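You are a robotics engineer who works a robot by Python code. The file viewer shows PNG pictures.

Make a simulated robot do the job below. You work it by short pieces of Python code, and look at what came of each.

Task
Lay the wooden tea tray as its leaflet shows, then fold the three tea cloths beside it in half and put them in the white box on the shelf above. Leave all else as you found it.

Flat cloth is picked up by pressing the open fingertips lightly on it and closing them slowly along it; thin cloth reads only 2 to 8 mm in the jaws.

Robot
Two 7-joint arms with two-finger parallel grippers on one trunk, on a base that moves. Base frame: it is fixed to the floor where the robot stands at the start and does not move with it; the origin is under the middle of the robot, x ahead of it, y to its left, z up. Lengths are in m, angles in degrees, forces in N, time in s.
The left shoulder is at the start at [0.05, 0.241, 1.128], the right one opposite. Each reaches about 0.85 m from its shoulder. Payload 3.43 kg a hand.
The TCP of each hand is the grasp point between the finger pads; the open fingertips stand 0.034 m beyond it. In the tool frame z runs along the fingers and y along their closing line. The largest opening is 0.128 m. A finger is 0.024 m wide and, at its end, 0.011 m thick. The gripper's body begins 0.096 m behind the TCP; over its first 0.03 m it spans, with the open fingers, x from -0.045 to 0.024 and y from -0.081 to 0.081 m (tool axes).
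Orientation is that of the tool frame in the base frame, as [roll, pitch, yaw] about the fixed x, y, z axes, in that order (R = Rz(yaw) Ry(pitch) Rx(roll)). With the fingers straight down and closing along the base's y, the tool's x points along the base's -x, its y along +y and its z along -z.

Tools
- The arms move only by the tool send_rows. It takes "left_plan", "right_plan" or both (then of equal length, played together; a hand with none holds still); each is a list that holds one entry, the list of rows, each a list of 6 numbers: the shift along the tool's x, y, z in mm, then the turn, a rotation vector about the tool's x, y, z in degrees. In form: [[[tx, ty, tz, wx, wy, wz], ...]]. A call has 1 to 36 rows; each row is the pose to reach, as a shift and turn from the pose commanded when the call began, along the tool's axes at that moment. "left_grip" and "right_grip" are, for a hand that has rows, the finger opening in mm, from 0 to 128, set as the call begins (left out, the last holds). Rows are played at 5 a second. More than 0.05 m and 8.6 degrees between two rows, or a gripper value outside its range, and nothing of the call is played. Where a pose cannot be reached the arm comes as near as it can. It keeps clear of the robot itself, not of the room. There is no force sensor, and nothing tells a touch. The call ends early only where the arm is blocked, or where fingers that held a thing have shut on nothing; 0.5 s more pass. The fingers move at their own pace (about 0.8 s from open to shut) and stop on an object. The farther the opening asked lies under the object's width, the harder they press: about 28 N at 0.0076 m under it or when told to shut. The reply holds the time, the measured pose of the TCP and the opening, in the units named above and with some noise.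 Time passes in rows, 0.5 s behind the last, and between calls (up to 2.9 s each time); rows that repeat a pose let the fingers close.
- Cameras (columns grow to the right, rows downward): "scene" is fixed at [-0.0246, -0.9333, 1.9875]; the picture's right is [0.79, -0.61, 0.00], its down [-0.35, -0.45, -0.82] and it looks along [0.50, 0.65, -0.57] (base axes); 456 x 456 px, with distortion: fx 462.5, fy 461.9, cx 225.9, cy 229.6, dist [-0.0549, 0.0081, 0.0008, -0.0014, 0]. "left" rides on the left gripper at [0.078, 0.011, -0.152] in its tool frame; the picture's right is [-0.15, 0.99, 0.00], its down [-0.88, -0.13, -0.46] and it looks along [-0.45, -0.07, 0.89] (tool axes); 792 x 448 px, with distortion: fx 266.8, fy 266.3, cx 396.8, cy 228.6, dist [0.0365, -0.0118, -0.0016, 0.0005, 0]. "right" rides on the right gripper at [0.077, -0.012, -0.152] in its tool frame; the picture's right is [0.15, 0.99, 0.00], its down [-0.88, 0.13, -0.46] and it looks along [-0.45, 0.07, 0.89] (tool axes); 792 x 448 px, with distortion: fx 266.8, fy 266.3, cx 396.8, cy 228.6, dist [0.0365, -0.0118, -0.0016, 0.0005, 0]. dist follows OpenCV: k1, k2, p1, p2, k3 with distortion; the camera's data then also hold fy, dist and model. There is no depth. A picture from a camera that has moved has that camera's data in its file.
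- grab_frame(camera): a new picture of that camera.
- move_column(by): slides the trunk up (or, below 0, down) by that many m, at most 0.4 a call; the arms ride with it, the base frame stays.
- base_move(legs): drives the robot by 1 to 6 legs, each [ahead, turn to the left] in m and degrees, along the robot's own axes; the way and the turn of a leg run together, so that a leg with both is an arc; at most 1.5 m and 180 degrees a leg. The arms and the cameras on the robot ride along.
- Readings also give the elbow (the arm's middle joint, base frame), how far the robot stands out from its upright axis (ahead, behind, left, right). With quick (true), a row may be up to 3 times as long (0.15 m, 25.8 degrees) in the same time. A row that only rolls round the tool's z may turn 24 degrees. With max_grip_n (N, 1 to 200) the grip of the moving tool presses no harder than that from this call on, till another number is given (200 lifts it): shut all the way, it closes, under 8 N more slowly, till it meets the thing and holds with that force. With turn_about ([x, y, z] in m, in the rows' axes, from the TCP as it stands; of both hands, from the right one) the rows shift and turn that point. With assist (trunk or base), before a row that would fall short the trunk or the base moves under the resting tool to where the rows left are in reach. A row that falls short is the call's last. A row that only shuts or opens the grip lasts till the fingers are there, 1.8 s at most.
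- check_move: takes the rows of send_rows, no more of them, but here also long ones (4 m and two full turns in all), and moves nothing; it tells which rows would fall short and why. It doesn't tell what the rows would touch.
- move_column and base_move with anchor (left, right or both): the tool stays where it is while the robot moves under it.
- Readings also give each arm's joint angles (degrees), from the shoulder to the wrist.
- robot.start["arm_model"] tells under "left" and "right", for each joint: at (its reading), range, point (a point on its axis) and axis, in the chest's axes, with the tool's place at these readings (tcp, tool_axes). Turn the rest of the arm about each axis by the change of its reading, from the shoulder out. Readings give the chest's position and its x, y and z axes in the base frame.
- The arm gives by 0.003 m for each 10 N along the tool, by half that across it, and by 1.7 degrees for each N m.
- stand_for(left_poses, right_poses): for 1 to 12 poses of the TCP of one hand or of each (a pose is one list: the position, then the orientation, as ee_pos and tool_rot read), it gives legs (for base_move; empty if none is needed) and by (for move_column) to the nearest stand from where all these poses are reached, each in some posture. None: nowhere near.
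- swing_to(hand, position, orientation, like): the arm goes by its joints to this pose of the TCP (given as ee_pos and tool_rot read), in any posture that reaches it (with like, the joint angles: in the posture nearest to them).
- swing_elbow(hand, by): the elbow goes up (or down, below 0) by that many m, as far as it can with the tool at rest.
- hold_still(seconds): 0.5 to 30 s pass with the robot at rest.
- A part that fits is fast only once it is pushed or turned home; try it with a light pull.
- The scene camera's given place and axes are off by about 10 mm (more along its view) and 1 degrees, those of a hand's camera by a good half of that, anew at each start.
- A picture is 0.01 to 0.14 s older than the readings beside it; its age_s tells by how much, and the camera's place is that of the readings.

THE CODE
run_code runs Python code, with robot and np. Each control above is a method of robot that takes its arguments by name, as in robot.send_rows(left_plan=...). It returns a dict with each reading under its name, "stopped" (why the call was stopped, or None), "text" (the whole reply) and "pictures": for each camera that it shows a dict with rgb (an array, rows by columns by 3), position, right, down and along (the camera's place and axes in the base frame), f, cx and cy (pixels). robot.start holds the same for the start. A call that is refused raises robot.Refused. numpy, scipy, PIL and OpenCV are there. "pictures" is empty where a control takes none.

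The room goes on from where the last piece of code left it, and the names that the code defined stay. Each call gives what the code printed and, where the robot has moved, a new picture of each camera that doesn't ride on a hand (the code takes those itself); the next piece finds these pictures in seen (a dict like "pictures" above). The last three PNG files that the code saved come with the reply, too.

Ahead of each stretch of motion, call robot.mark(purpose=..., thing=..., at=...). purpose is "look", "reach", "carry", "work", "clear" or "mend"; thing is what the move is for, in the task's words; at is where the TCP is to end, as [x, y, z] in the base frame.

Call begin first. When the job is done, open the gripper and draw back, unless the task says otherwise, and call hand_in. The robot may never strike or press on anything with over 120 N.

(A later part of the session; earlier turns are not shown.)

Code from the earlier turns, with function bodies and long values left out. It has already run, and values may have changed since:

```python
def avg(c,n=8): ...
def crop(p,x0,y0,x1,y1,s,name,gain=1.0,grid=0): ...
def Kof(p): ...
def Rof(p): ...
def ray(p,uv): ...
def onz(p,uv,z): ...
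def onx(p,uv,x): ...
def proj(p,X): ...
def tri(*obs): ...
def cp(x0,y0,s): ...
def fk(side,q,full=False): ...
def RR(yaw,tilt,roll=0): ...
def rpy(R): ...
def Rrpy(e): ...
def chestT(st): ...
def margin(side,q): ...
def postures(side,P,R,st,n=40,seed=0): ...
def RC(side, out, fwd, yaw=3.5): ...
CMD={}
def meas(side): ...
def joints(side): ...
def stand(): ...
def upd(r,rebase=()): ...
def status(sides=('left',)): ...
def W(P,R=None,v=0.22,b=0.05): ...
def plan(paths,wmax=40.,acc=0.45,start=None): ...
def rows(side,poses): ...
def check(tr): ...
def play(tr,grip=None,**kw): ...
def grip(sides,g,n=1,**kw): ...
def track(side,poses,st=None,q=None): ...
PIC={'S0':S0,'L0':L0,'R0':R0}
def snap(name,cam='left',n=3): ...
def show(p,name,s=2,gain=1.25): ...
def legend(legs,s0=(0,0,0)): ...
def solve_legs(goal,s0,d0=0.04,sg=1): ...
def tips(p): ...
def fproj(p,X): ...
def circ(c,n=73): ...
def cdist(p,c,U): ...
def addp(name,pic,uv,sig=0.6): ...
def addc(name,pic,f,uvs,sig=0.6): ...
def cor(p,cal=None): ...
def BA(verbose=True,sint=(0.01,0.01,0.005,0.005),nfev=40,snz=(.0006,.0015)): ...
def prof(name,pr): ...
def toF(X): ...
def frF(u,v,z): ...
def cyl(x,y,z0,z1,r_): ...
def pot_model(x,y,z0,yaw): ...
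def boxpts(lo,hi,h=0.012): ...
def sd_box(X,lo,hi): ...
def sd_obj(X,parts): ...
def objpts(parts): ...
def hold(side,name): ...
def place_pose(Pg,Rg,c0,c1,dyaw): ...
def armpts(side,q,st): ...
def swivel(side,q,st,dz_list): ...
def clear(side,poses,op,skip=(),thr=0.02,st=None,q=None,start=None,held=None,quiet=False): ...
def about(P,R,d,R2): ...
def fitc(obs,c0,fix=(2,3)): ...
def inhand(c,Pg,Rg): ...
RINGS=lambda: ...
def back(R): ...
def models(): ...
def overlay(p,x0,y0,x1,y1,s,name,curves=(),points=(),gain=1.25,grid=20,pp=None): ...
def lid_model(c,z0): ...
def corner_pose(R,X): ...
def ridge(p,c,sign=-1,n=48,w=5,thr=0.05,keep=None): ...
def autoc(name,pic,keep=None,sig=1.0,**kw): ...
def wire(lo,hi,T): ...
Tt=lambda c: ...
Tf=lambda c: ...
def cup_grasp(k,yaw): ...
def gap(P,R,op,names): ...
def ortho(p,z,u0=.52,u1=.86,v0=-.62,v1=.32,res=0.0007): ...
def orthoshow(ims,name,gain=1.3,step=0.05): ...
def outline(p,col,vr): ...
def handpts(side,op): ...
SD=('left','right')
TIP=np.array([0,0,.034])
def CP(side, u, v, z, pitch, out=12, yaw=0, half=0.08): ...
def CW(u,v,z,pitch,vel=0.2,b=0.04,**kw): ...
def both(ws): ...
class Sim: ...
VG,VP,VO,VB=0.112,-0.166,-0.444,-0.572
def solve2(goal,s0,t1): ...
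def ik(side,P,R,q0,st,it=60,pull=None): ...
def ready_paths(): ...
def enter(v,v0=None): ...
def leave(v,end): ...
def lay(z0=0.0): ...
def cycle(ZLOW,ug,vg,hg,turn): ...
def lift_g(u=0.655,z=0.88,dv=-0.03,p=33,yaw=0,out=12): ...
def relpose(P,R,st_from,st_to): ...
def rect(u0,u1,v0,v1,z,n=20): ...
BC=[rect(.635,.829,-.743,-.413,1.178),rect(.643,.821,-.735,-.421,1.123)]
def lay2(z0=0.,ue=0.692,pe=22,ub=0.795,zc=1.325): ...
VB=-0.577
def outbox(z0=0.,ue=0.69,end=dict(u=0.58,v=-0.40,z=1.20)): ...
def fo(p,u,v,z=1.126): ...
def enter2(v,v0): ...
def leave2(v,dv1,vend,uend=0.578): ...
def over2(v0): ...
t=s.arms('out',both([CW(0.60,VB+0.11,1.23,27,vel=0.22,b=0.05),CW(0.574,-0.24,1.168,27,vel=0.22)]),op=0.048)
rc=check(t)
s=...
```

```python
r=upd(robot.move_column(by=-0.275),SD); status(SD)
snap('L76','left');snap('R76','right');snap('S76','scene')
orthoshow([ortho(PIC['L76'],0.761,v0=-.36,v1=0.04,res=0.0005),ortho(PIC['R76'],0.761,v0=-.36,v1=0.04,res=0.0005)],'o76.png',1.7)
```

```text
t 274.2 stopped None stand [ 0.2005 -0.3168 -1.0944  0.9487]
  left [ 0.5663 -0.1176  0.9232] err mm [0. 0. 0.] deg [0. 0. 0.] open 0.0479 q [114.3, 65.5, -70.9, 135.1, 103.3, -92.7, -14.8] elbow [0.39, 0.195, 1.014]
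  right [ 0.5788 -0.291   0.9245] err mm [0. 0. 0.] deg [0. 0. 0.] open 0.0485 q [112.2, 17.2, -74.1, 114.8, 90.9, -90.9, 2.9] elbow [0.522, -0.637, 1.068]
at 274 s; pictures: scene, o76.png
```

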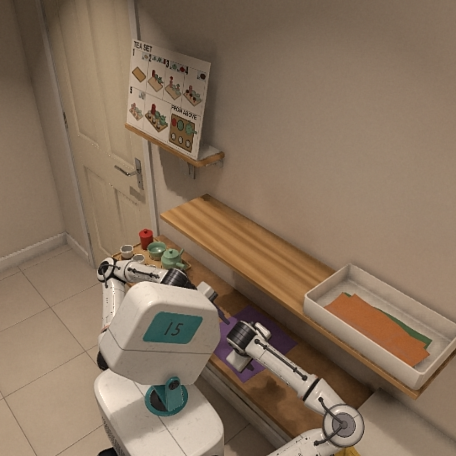

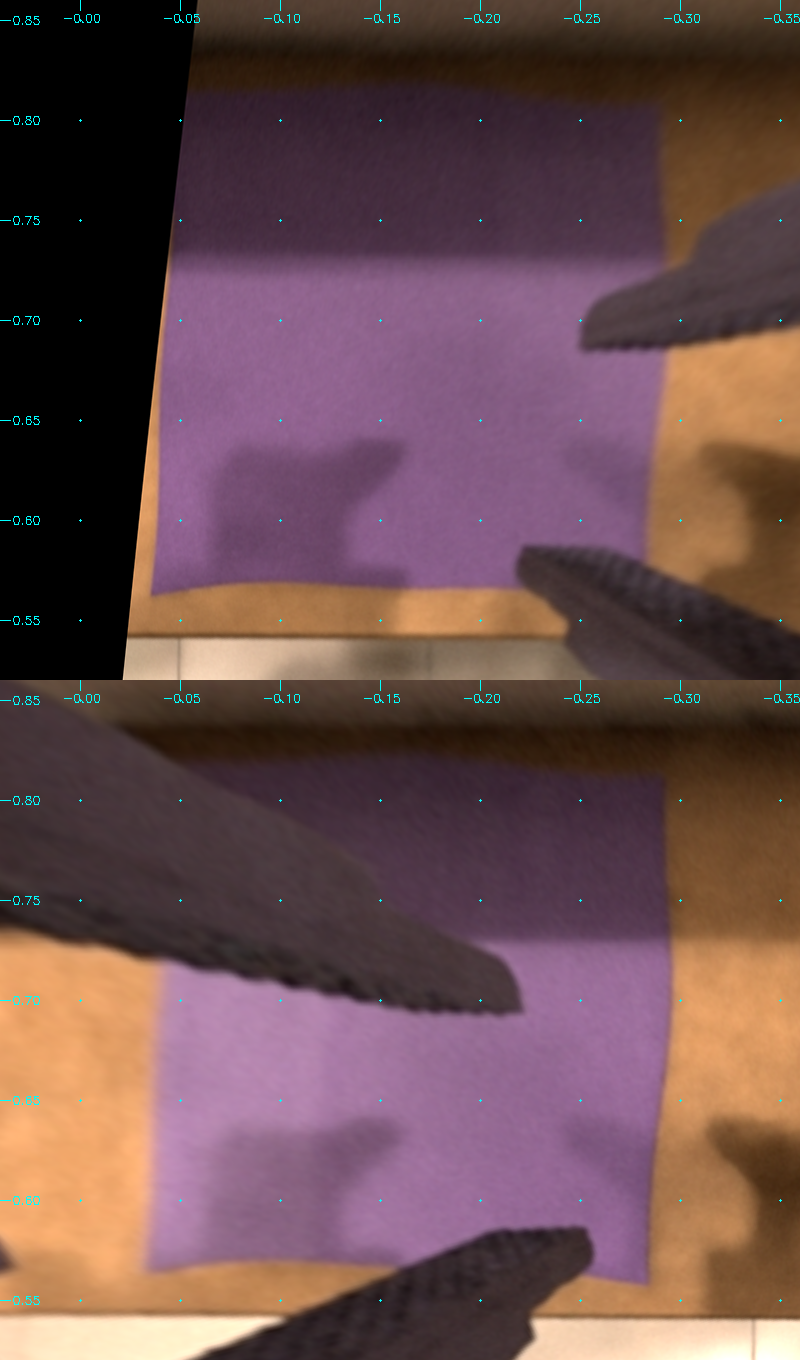

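```python
VP=-0.167; YP=-1.8
s=Sim(); t=s.arms('enter',both([CW(0.665,VP*.8-0.24*.2,0.795,23,b=0.03,vel=0.18,yaw=YP),CW(0.690,VP,0.776,0,vel=0.08,b=0.003,yaw=YP),CW(0.690,VP,0.7615,0,vel=0.02,yaw=YP)]),op=0.048,skip=('board',)); rc=check(t)
r=play(t); status(SD)
for k in SD: P,R=meas(k); print(k,toF(P+R@TIP).round(4))
snap('L77','left');snap('R77','right')
orthoshow([ortho(PIC['L77'],0.761,v0=-.36,v1=0.04,res=0.0005),ortho(PIC['R77'],0.761,v0=-.36,v1=0.04,res=0.0005)],'o77.png',1.9)
```

```text
enter 13 err 0.0001 | l m9(j4) q[ 97  57 -86  91 103 -93 -51] el[0.45 0.14 0.97] | r m17(j2) q[ 95  -5 -83  58  97 -88 -28] el[ 0.52 -0.55  0.98]
      near: rwrist6-shelf 20@6, lwrist6-shelf 22@7, rfore-shelf 27@7, lfore-shelf 28@7
check: every row is in reach
t 277.6 stopped None stand [ 0.1996 -0.317  -1.1002  0.9491]
  left [ 0.6954 -0.0361  0.7973] err mm [-1.   0.2  2.5] deg [-0.2 -0.  -0.1] open 0.0479 q [96.4, 57.1, -84.8, 91.1, 103.4, -93.0, -51.5] elbow [0.444, 0.169, 0.971]
  right [ 0.7006 -0.2109  0.797 ] err mm [-1.3 -0.5  2.2] deg [-0.1  0.2  0. ] open 0.0471 q [95.2, -5.7, -82.0, 58.0, 96.4, -88.8, -28.4] elbow [0.552, -0.514, 0.98]
left [ 0.6915 -0.0869  0.7641]
right [ 0.6861 -0.2475  0.7637]
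at 278 s; pictures: scene, o77.png
```

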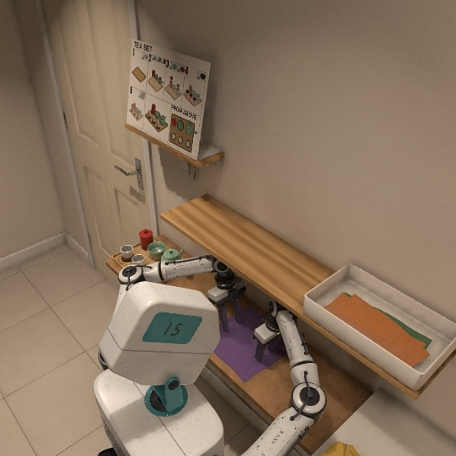

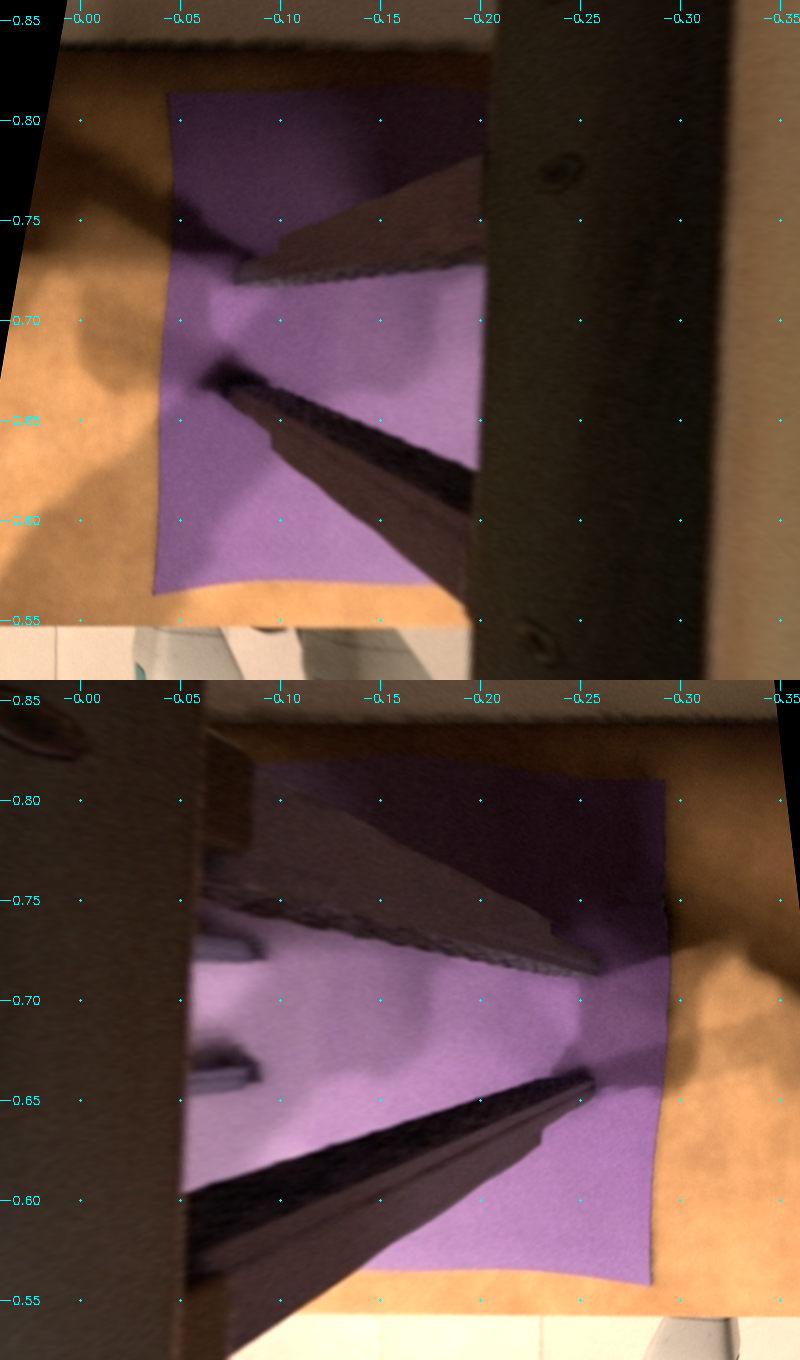

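```python
robot.mark(purpose='work',thing='purple tea cloth',at=[float(x) for x in CMD['left'][0]])
r=grip(SD,0,max_grip_n=20); status(SD)
if max(r['left_opening'],r['right_opening'])>0.008: upd(robot.hold_still(seconds=0.5)); status(SD)
for k in SD: P,R=meas(k); print(k,toF(P+R@TIP).round(4))
snap('L78','left');snap('R78','right');crop(PIC['L78'],200,100,600,320,2.5,'l78.png',2,20);crop(PIC['R78'],200,100,600,350,2.5,'r78.png',2,20)
orthoshow([ortho(PIC['L78'],0.761,v0=-.36,v1=0.04,res=0.0005),ortho(PIC['R78'],0.761,v0=-.36,v1=0.04,res=0.0005)],'o78.png',2.0)
```

```text
t 280.9 stopped None stand [ 0.1997 -0.3169 -1.0944  0.9491]
  left [ 0.6958 -0.0365  0.7972] err mm [-0.6 -0.2  2.4] deg [-0.1 -0.   0.2] open 0.0027 q [96.2, 57.0, -84.6, 91.2, 103.3, -93.0, -51.2] elbow [0.444, 0.169, 0.971]
  right [ 0.7012 -0.211   0.797 ] err mm [-0.7 -0.6  2.2] deg [ 0.1  0.  -0. ] open 0.0075 q [95.1, -5.5, -81.8, 58.4, 96.2, -88.6, -28.3] elbow [0.552, -0.515, 0.979]
left [ 0.6919 -0.0872  0.764 ]
right [ 0.6868 -0.2475  0.7638]
at 281 s; pictures: scene, l78.png, r78.png, o78.png
```

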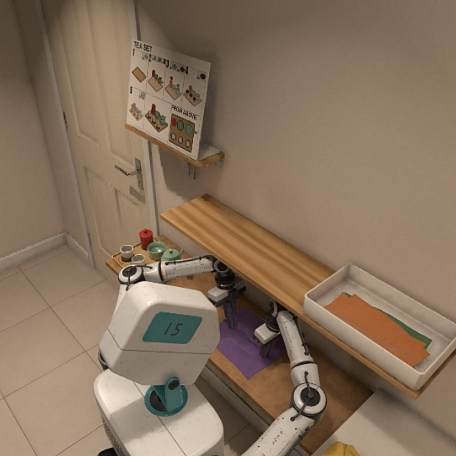

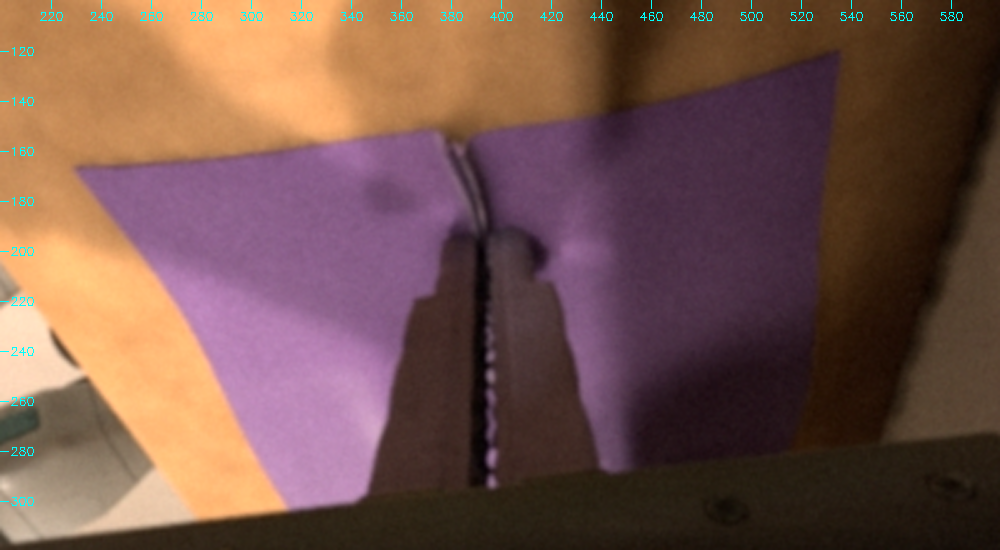

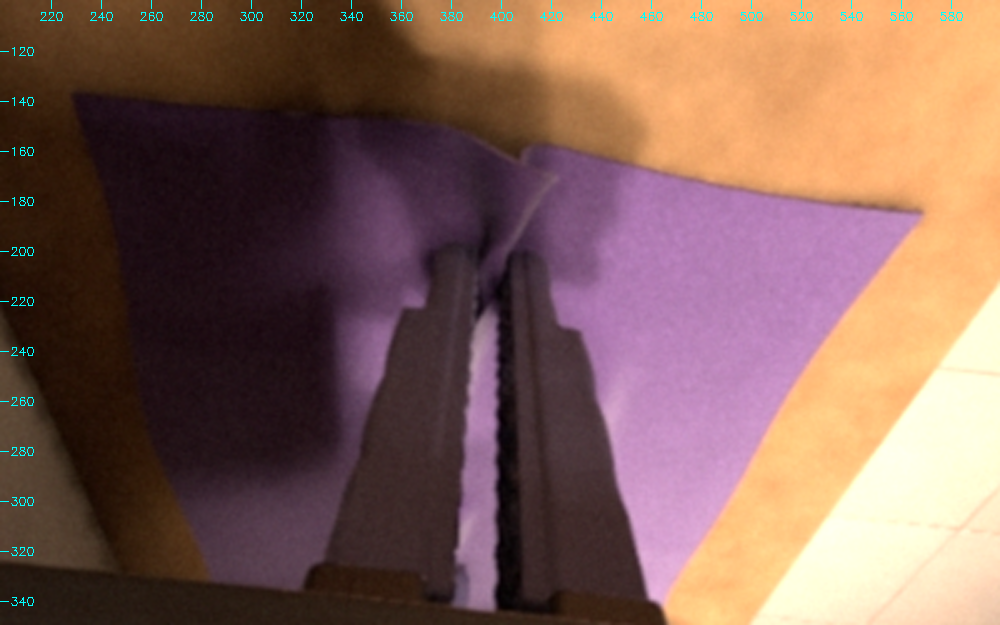

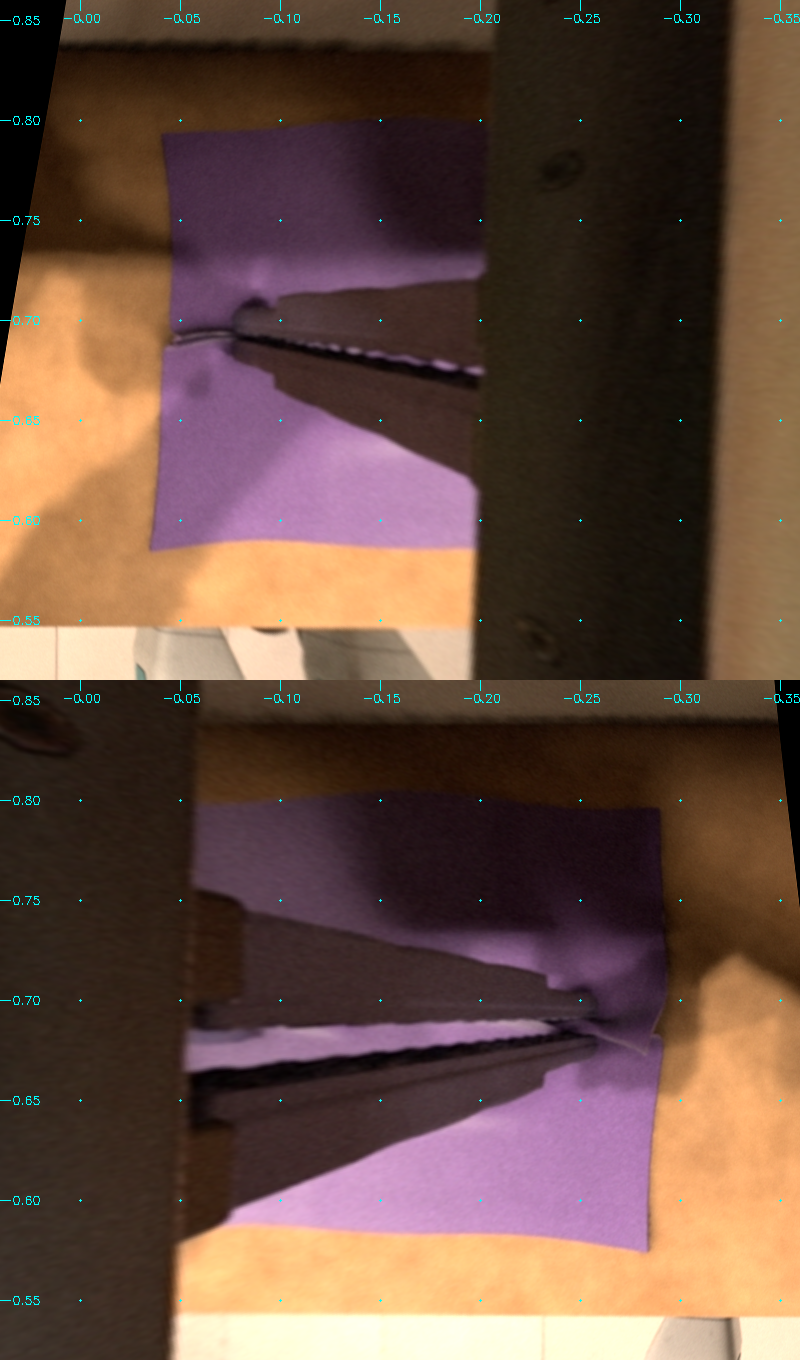

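```python
r=grip(SD,0,max_grip_n=200); status(SD)
snap('R79','right');crop(PIC['R79'],300,120,500,350,4,'r79.png',2,20)
def leave3(v,vend):
    return [CW(0.69,v,0.776,5,vel=0.06,b=0.01,yaw=YP),CW(0.68,v-0.004,0.80,26,vel=0.12,b=0.03,yaw=YP),CW(0.65,v-0.015,0.885,34,vel=0.13,b=0.03),CW(0.576,vend,0.90,28,vel=0.15)]
s=Sim(); t=s.arms('leave',both(leave3(VP,-0.25)),op=0.003,skip=('board',)); check(t); s.column(0.274,op=0.003); t2=s.arms('over',both(over2(-0.25)),op=0.003)
```

```text
t 281.8 stopped None stand [ 0.1998 -0.317  -1.0944  0.9491]
  left [ 0.6957 -0.0365  0.7972] err mm [-0.7 -0.2  2.4] deg [-0.1 -0.2  0.1] open 0.0026 q [96.2, 57.2, -84.6, 91.4, 103.2, -92.9, -51.1] elbow [0.443, 0.17, 0.971]
  right [ 0.7007 -0.2109  0.7971] err mm [-1.2 -0.5  2.3] deg [ 0.3 -0.1  0.1] open 0.006 q [95.0, -5.2, -81.8, 58.8, 96.1, -88.4, -28.1] elbow [0.552, -0.517, 0.979]
leave 12 err 0.0001 | l m10(j4) q[115  63 -71 134 103 -93 -13] el[0.41 0.16 1.02] | r m19(j2) q[113  19 -74 116  91 -91   2] el[ 0.48 -0.68  1.07]
      near: rwrist6-shelf 19@2, lwrist6-shelf 24@2, rfore-shelf 28@1, lfore-shelf 30@1, lbody-shelf 35@7, rbody-shelf 35@7
check: every row is in reach
column 10 err 0.0000 | l m10(j4) q[116  63 -72 134 103 -93 -14] el[0.41 0.16 1.3 ] | r m24(j6) q[113  19 -74 116  91 -91   2] el[ 0.48 -0.68  1.34]
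over 17 err 0.0001 | l m11(j2) q[125 -12 -88  41  90 -81 -33] el[ 0.49 -0.2   1.39] | r m16(j6) q[115  46 -75  71  93 -87 -70] el[ 0.4  -0.8   1.33]
at 282 s; pictures: scene, r79.png
```

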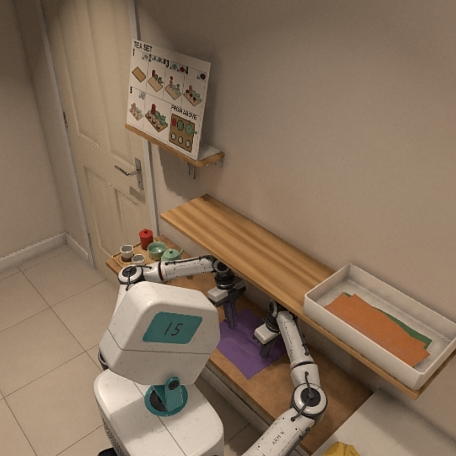

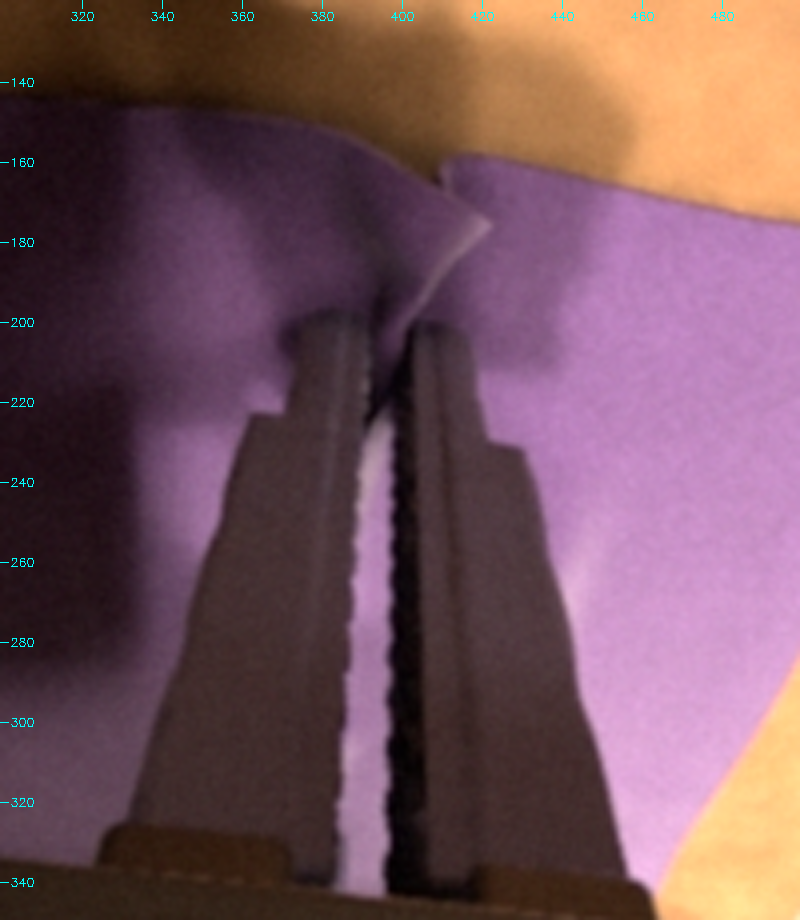

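```python
robot.mark(purpose='work',thing='purple tea cloth',at=[float(x) for x in t['left'][-1][0]])
r=play(t); status(SD)
snap('L80','left');snap('R80','right');snap('S80','scene');crop(PIC['L80'],200,40,600,320,2.5,'l80.png',1.7,20);crop(PIC['R80'],240,40,640,350,2.5,'r80.png',1.7,20)
```

```text
t 284.7 stopped None stand [ 0.2006 -0.3167 -1.0944  0.9483]
  left [ 0.5692 -0.1279  0.9285] err mm [-0.3 -0.5 -0.9] deg [0.2 0.  0.3] open 0.0026 q [114.4, 62.4, -70.2, 134.2, 102.6, -93.7, -12.7] elbow [0.403, 0.187, 1.02]
  right [ 0.5808 -0.3019  0.9284] err mm [ 0.4 -0.7 -1. ] deg [-0.   0.2 -0.1] open 0.0024 q [113.3, 19.4, -74.5, 116.0, 91.7, -90.3, 2.1] elbow [0.517, -0.649, 1.071]
at 286 s; pictures: scene, l80.png, r80.png
```

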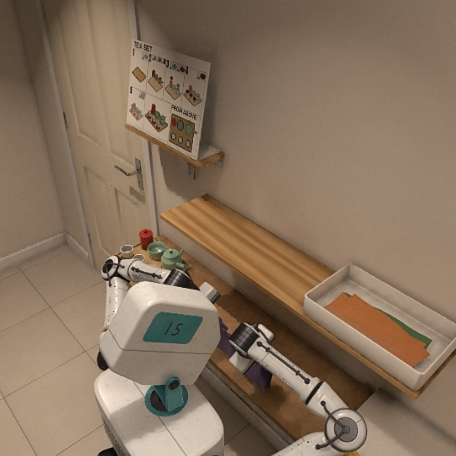

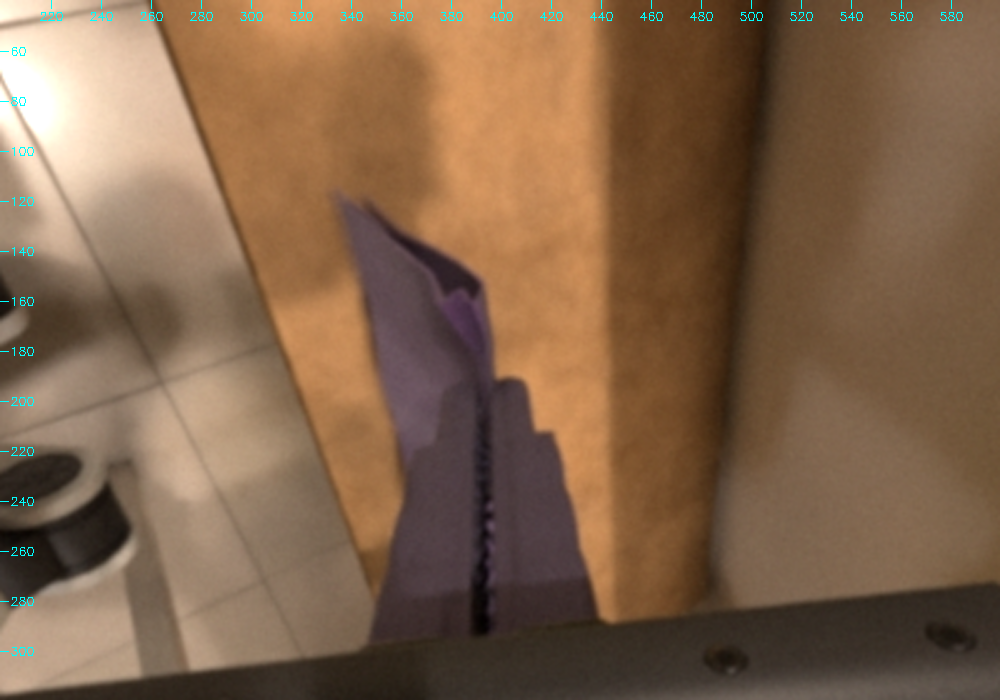

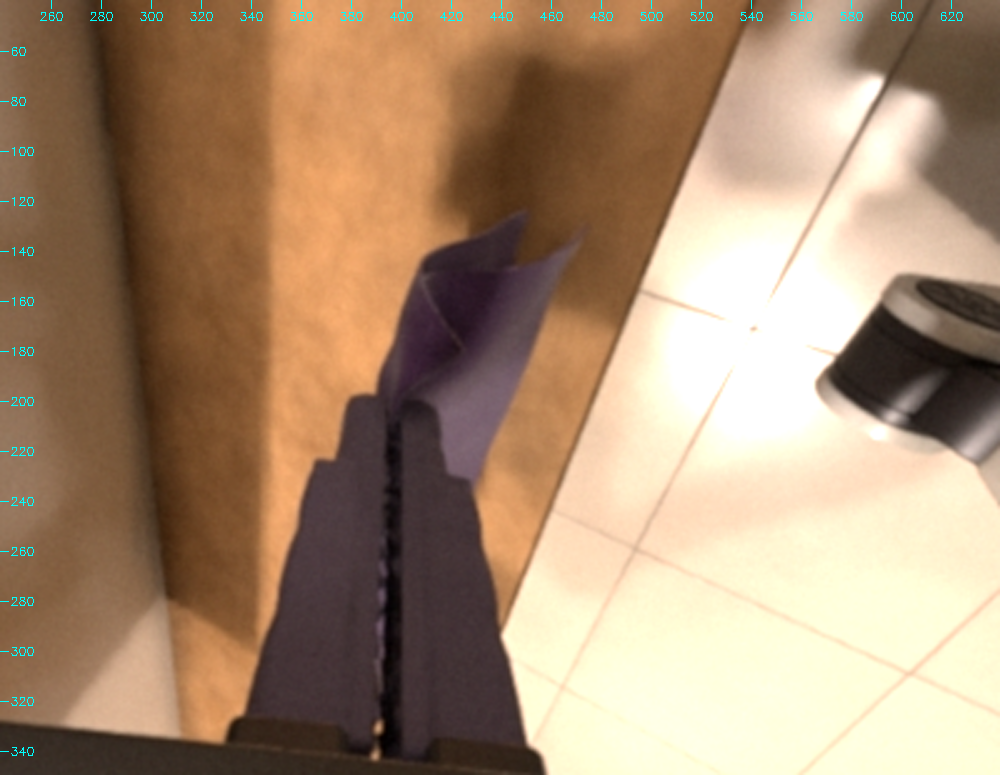

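```python
robot.mark(purpose='carry',thing='purple tea cloth',at=[float(x) for x in CP('left',0.693,VB,1.163,18)[0]])
r=upd(robot.move_column(by=0.275),SD); status(SD)
s=Sim(); t=s.arms('over',both(over2(-0.25)),op=0.003); rc=check(t)
if r['stopped'] is None and min(r['left_opening'],r['right_opening'])>0.001 and 'every row' in rc['text']:
    r=play(t); status(SD)
snap('L81','left');snap('R81','right');snap('S81','scene')
overlay(PIC['L81'],160,20,480,320,3,'l81.png',BC,[],1.4,20)
overlay(PIC['R81'],340,20,660,320,3,'r81.png',BC,[],1.3,20)
overlay(PIC['S81'],270,190,456,400,4.5,'s81.png',BC,[],1.3,20)
```

```text
t 290.0 stopped None stand [ 0.2006 -0.3167 -1.0944  1.2237]
  left [ 0.5694 -0.1272  1.2028] err mm [0. 0. 0.] deg [0. 0. 0.] open 0.0026 q [115.4, 62.9, -71.6, 134.4, 102.7, -92.9, -13.0] elbow [0.4, 0.188, 1.297]
  right [ 0.5804 -0.3012  1.2021] err mm [0. 0. 0.] deg [0. 0. 0.] open 0.0024 q [113.2, 19.4, -74.7, 116.2, 91.5, -90.1, 2.3] elbow [0.517, -0.649, 1.346]
over 17 err 0.0001 | l m10(j4) q[125 -12 -88  42  90 -81 -33] el[ 0.49 -0.2   1.4 ] | r m16(j6) q[115  46 -75  71  93 -87 -70] el[ 0.4  -0.8   1.33]
check: every row is in reach
t 294.0 stopped None stand [ 0.2005 -0.3168 -1.0944  1.223 ]
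  left [ 0.7947 -0.4421  1.3313] err mm [-0.6 -1.2  0.5] deg [ 0.   0.1 -0.2] open 0.0026 q [122.5, -12.8, -81.9, 41.2, 83.7, -83.9, -33.2] elbow [0.503, -0.17, 1.386]
  right [ 0.8061 -0.6147  1.3326] err mm [-0.2 -0.   1.8] deg [-0.2 -0.3  0.1] open 0.0024 q [110.6, 44.4, -65.6, 70.9, 87.8, -90.7, -70.3] elbow [0.458, -0.767, 1.313]
at 295 s; pictures: scene, l81.png, r81.png, s81.png
```

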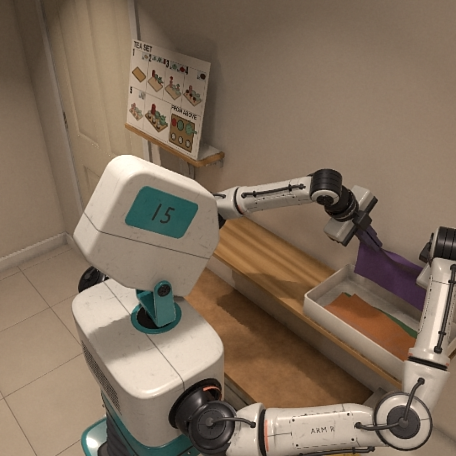

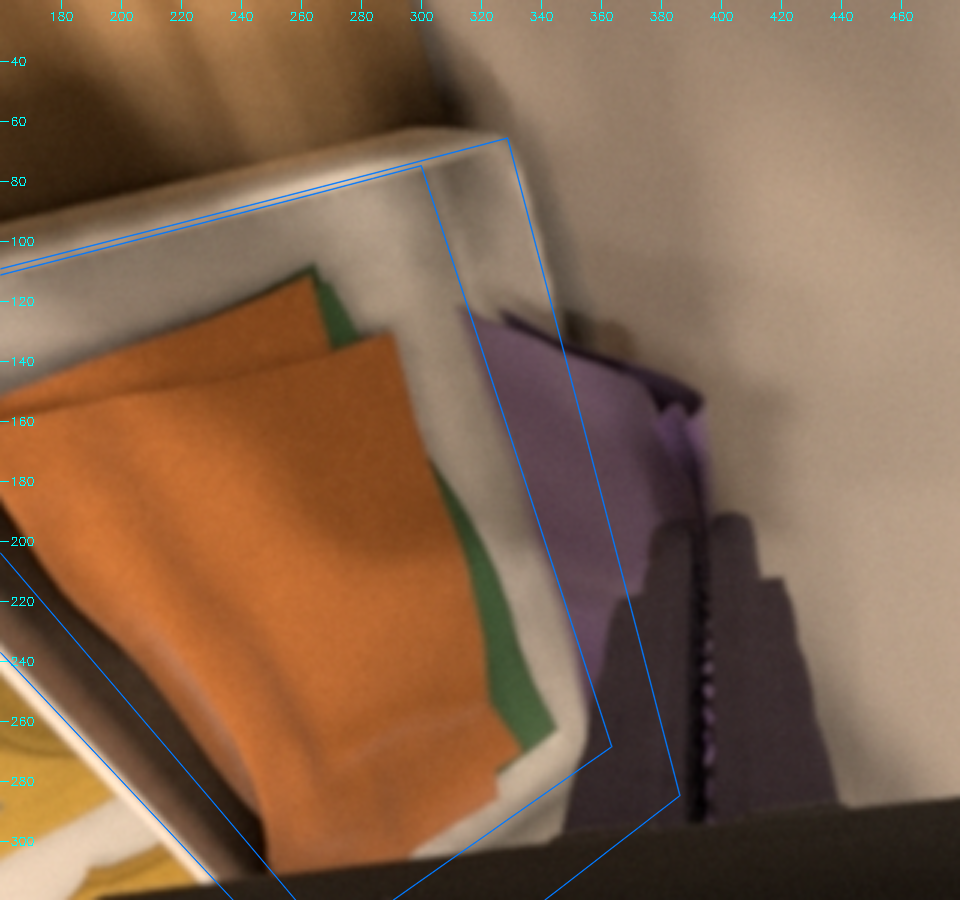

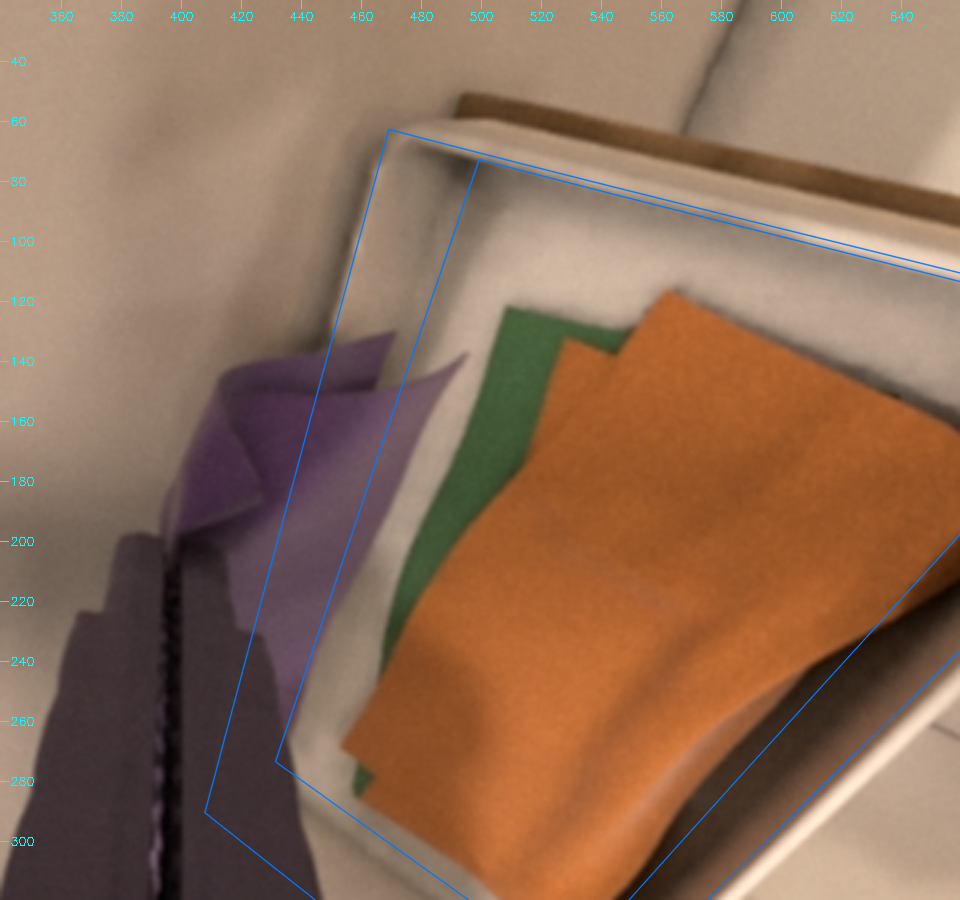

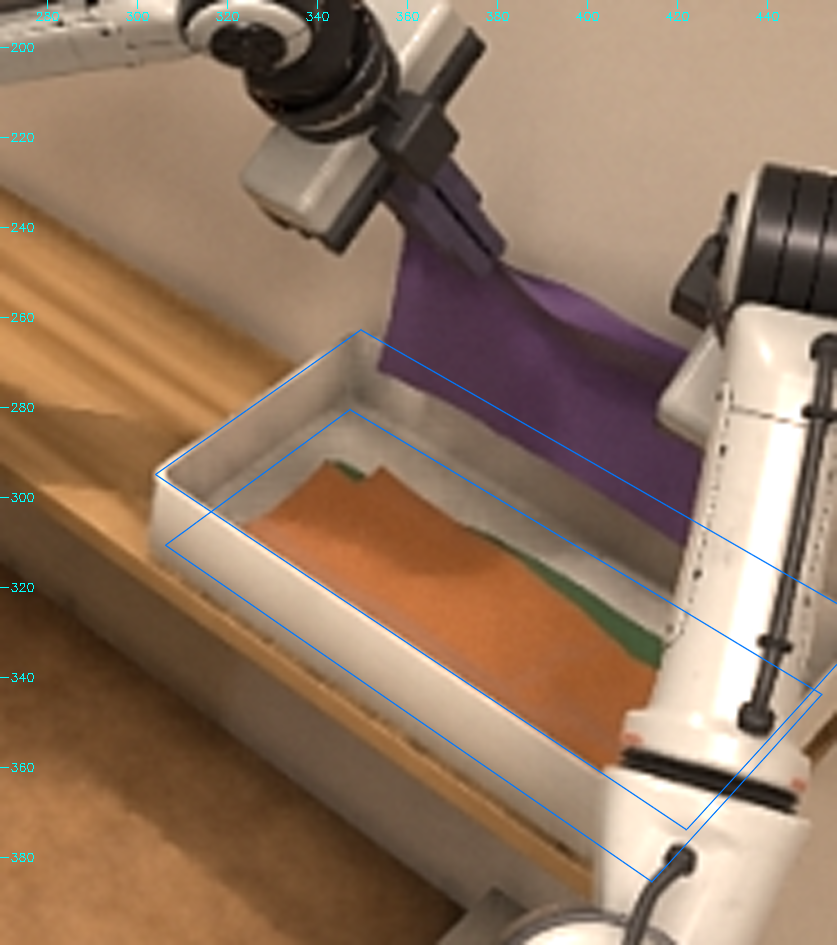

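```python
X=tri((cor(PIC['L81']),(312,122)),(cor(PIC['S81']),(354,271.5))); print(toF(X[0]).round(3),X[1])
s=Sim(); t2=s.arms('lay',both([CW(0.803,VB,1.248,39,vel=0.07,b=0.010),CW(0.696,VB,1.163,20,vel=0.07)]),op=0.016); rc=check(t2)
if 'every row' in rc['text']:
    r=play(t2); status(SD)
snap('L82','left');snap('R82','right');snap('S82','scene')
orthoshow([ortho(PIC['L82'],1.135,u0=.62,u1=.85,v0=-.77,v1=-.39,res=0.0004),ortho(PIC['R82'],1.135,u0=.62,u1=.85,v0=-.77,v1=-.39,res=0.0004)],'o82.png',1.7)
crop(PIC['L82'],340,80,520,300,4.5,'l82.png',1.8,20);crop(PIC['R82'],270,90,470,330,4,'r82.png',1.7,20)
```

```text
[ 0.79  -0.451  1.192] [array([1.1, 0.5]), array([-0.4,  0.1])]
lay 14 err 0.0002 | l m11(j2) q[111  -4 -82  66  91 -87 -15] el[ 0.53 -0.16  1.34] | r m19(j6) q[101  56 -70  90  97 -96 -60] el[ 0.37 -0.83  1.26]
      near: rfinger-boxF 22@13, lfinger-boxF 22@13, lfinger-wall 25@3, rfinger-wall 25@3
check: every row is in reach
t 298.4 stopped None stand [ 0.2005 -0.3167 -1.0944  1.2232]
  left [ 0.7129 -0.4458  1.1956] err mm [-1.1  0.2  1.3] deg [-0.2  0.1  0. ] open 0.0026 q [112.0, -4.1, -83.5, 66.7, 92.0, -86.3, -14.5] elbow [0.539, -0.124, 1.34]
  right [ 0.7249 -0.6201  1.1966] err mm [-0.1 -0.3  2.3] deg [ 0.1 -0.1 -0.1] open 0.0024 q [99.5, 55.9, -67.9, 89.8, 96.1, -96.6, -60.2] elbow [0.426, -0.809, 1.262]
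at 299 s; pictures: scene, o82.png, l82.png, r82.png
```

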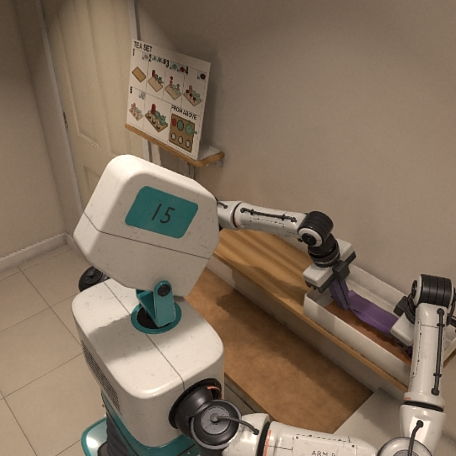

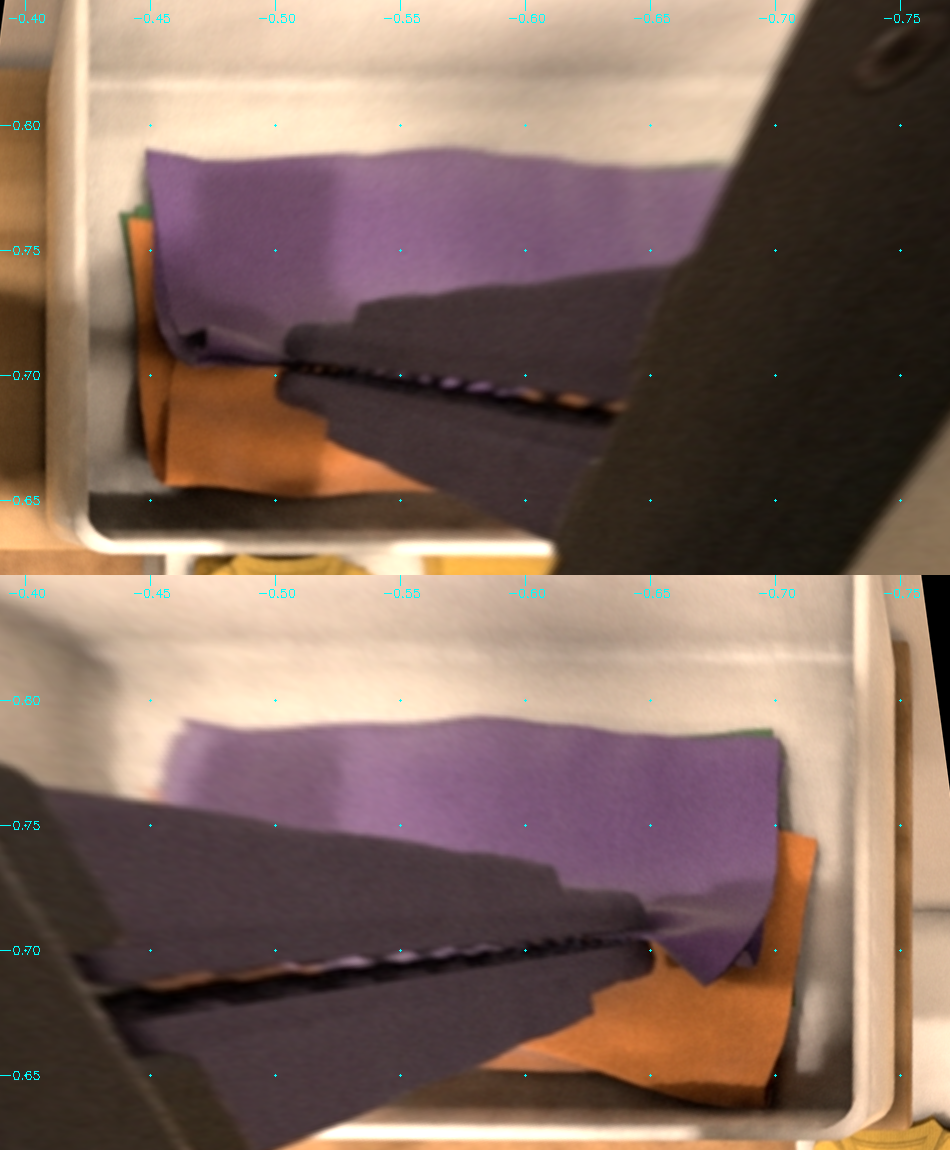

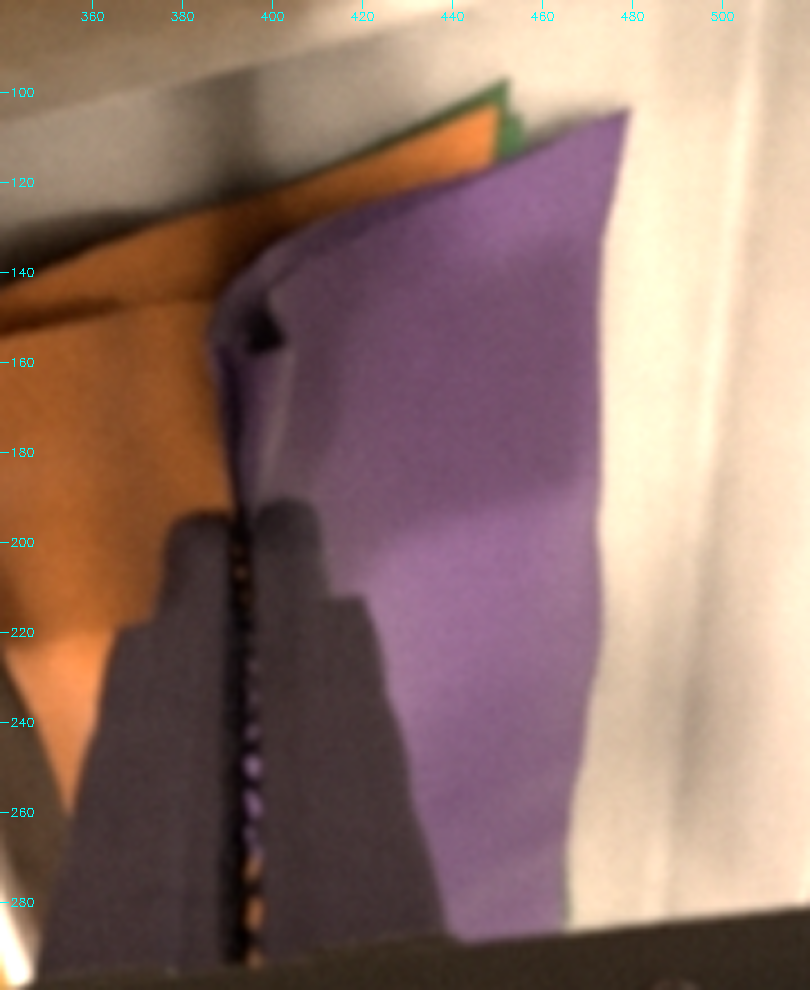

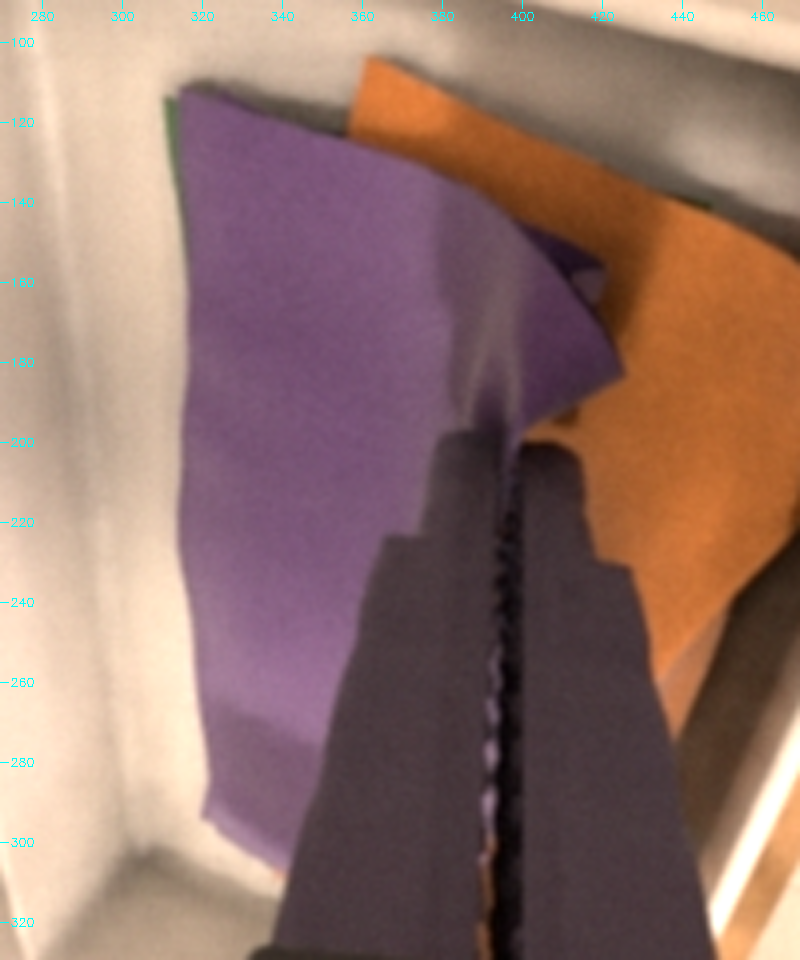

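```python
s=Sim(); t=s.arms('up',both([CW(0.680,VB,1.184,21,vel=0.06,b=0.01),CW(0.645,VB+0.008,1.24,26,vel=0.12)]),op=0.016)
robot.mark(purpose='clear',thing='purple tea cloth',at=[float(x) for x in t['left'][-1][0]])
grip(SD,16); status(SD)
r=play(t); status(SD)
snap('L83','left');snap('R83','right');snap('S83','scene')
orthoshow([ortho(PIC['L83'],1.138,u0=.62,u1=.85,v0=-.77,v1=-.39,res=0.0004),ortho(PIC['R83'],1.138,u0=.62,u1=.85,v0=-.77,v1=-.39,res=0.0004)],'o83.png',1.6)
crop(PIC['L83'],330,70,520,300,4.2,'l83.png',1.7,20);crop(PIC['R83'],280,70,480,330,3.8,'r83.png',1.6,20)
```

```text
up 6 err 0.0002 | l m19(j2) q[121  -3 -79  75  94 -92  -7] el[ 0.51 -0.15  1.39] | r m15(j6) q[ 111   61  -68   98  102 -100  -54] el[ 0.34 -0.85  1.29]
      near: rfinger-boxF 19@2, lfinger-boxF 19@2
t 299.3 stopped None stand [ 0.2005 -0.3167 -1.0944  1.2232]
  left [ 0.7126 -0.4463  1.1955] err mm [-1.4 -0.3  1.2] deg [-0.2  0.1  0. ] open 0.0156 q [112.0, -4.2, -83.5, 66.6, 92.0, -86.4, -14.5] elbow [0.539, -0.124, 1.34]
  right [ 0.7249 -0.6201  1.1965] err mm [-0.1 -0.3  2.2] deg [ 0.1 -0.1 -0.1] open 0.0163 q [99.5, 55.9, -67.9, 89.8, 96.0, -96.6, -60.2] elbow [0.427, -0.808, 1.262]
t 301.0 stopped None stand [ 0.2006 -0.3168 -1.0944  1.2238]
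  left [ 0.6584 -0.4417  1.2709] err mm [-1.  -0.3  1. ] deg [-0.   0.2 -0.3] open 0.0156 q [120.7, -2.6, -78.1, 74.9, 93.1, -92.5, -7.7] elbow [0.518, -0.115, 1.385]
  right [ 0.67   -0.6157  1.2718] err mm [-0.4 -0.5  1.9] deg [ 0.2 -0.2 -0.3] open 0.0163 q [107.5, 60.2, -63.1, 98.5, 100.5, -101.7, -53.6] elbow [0.4, -0.822, 1.283]
at 301 s; pictures: scene, o83.png, l83.png, r83.png
```

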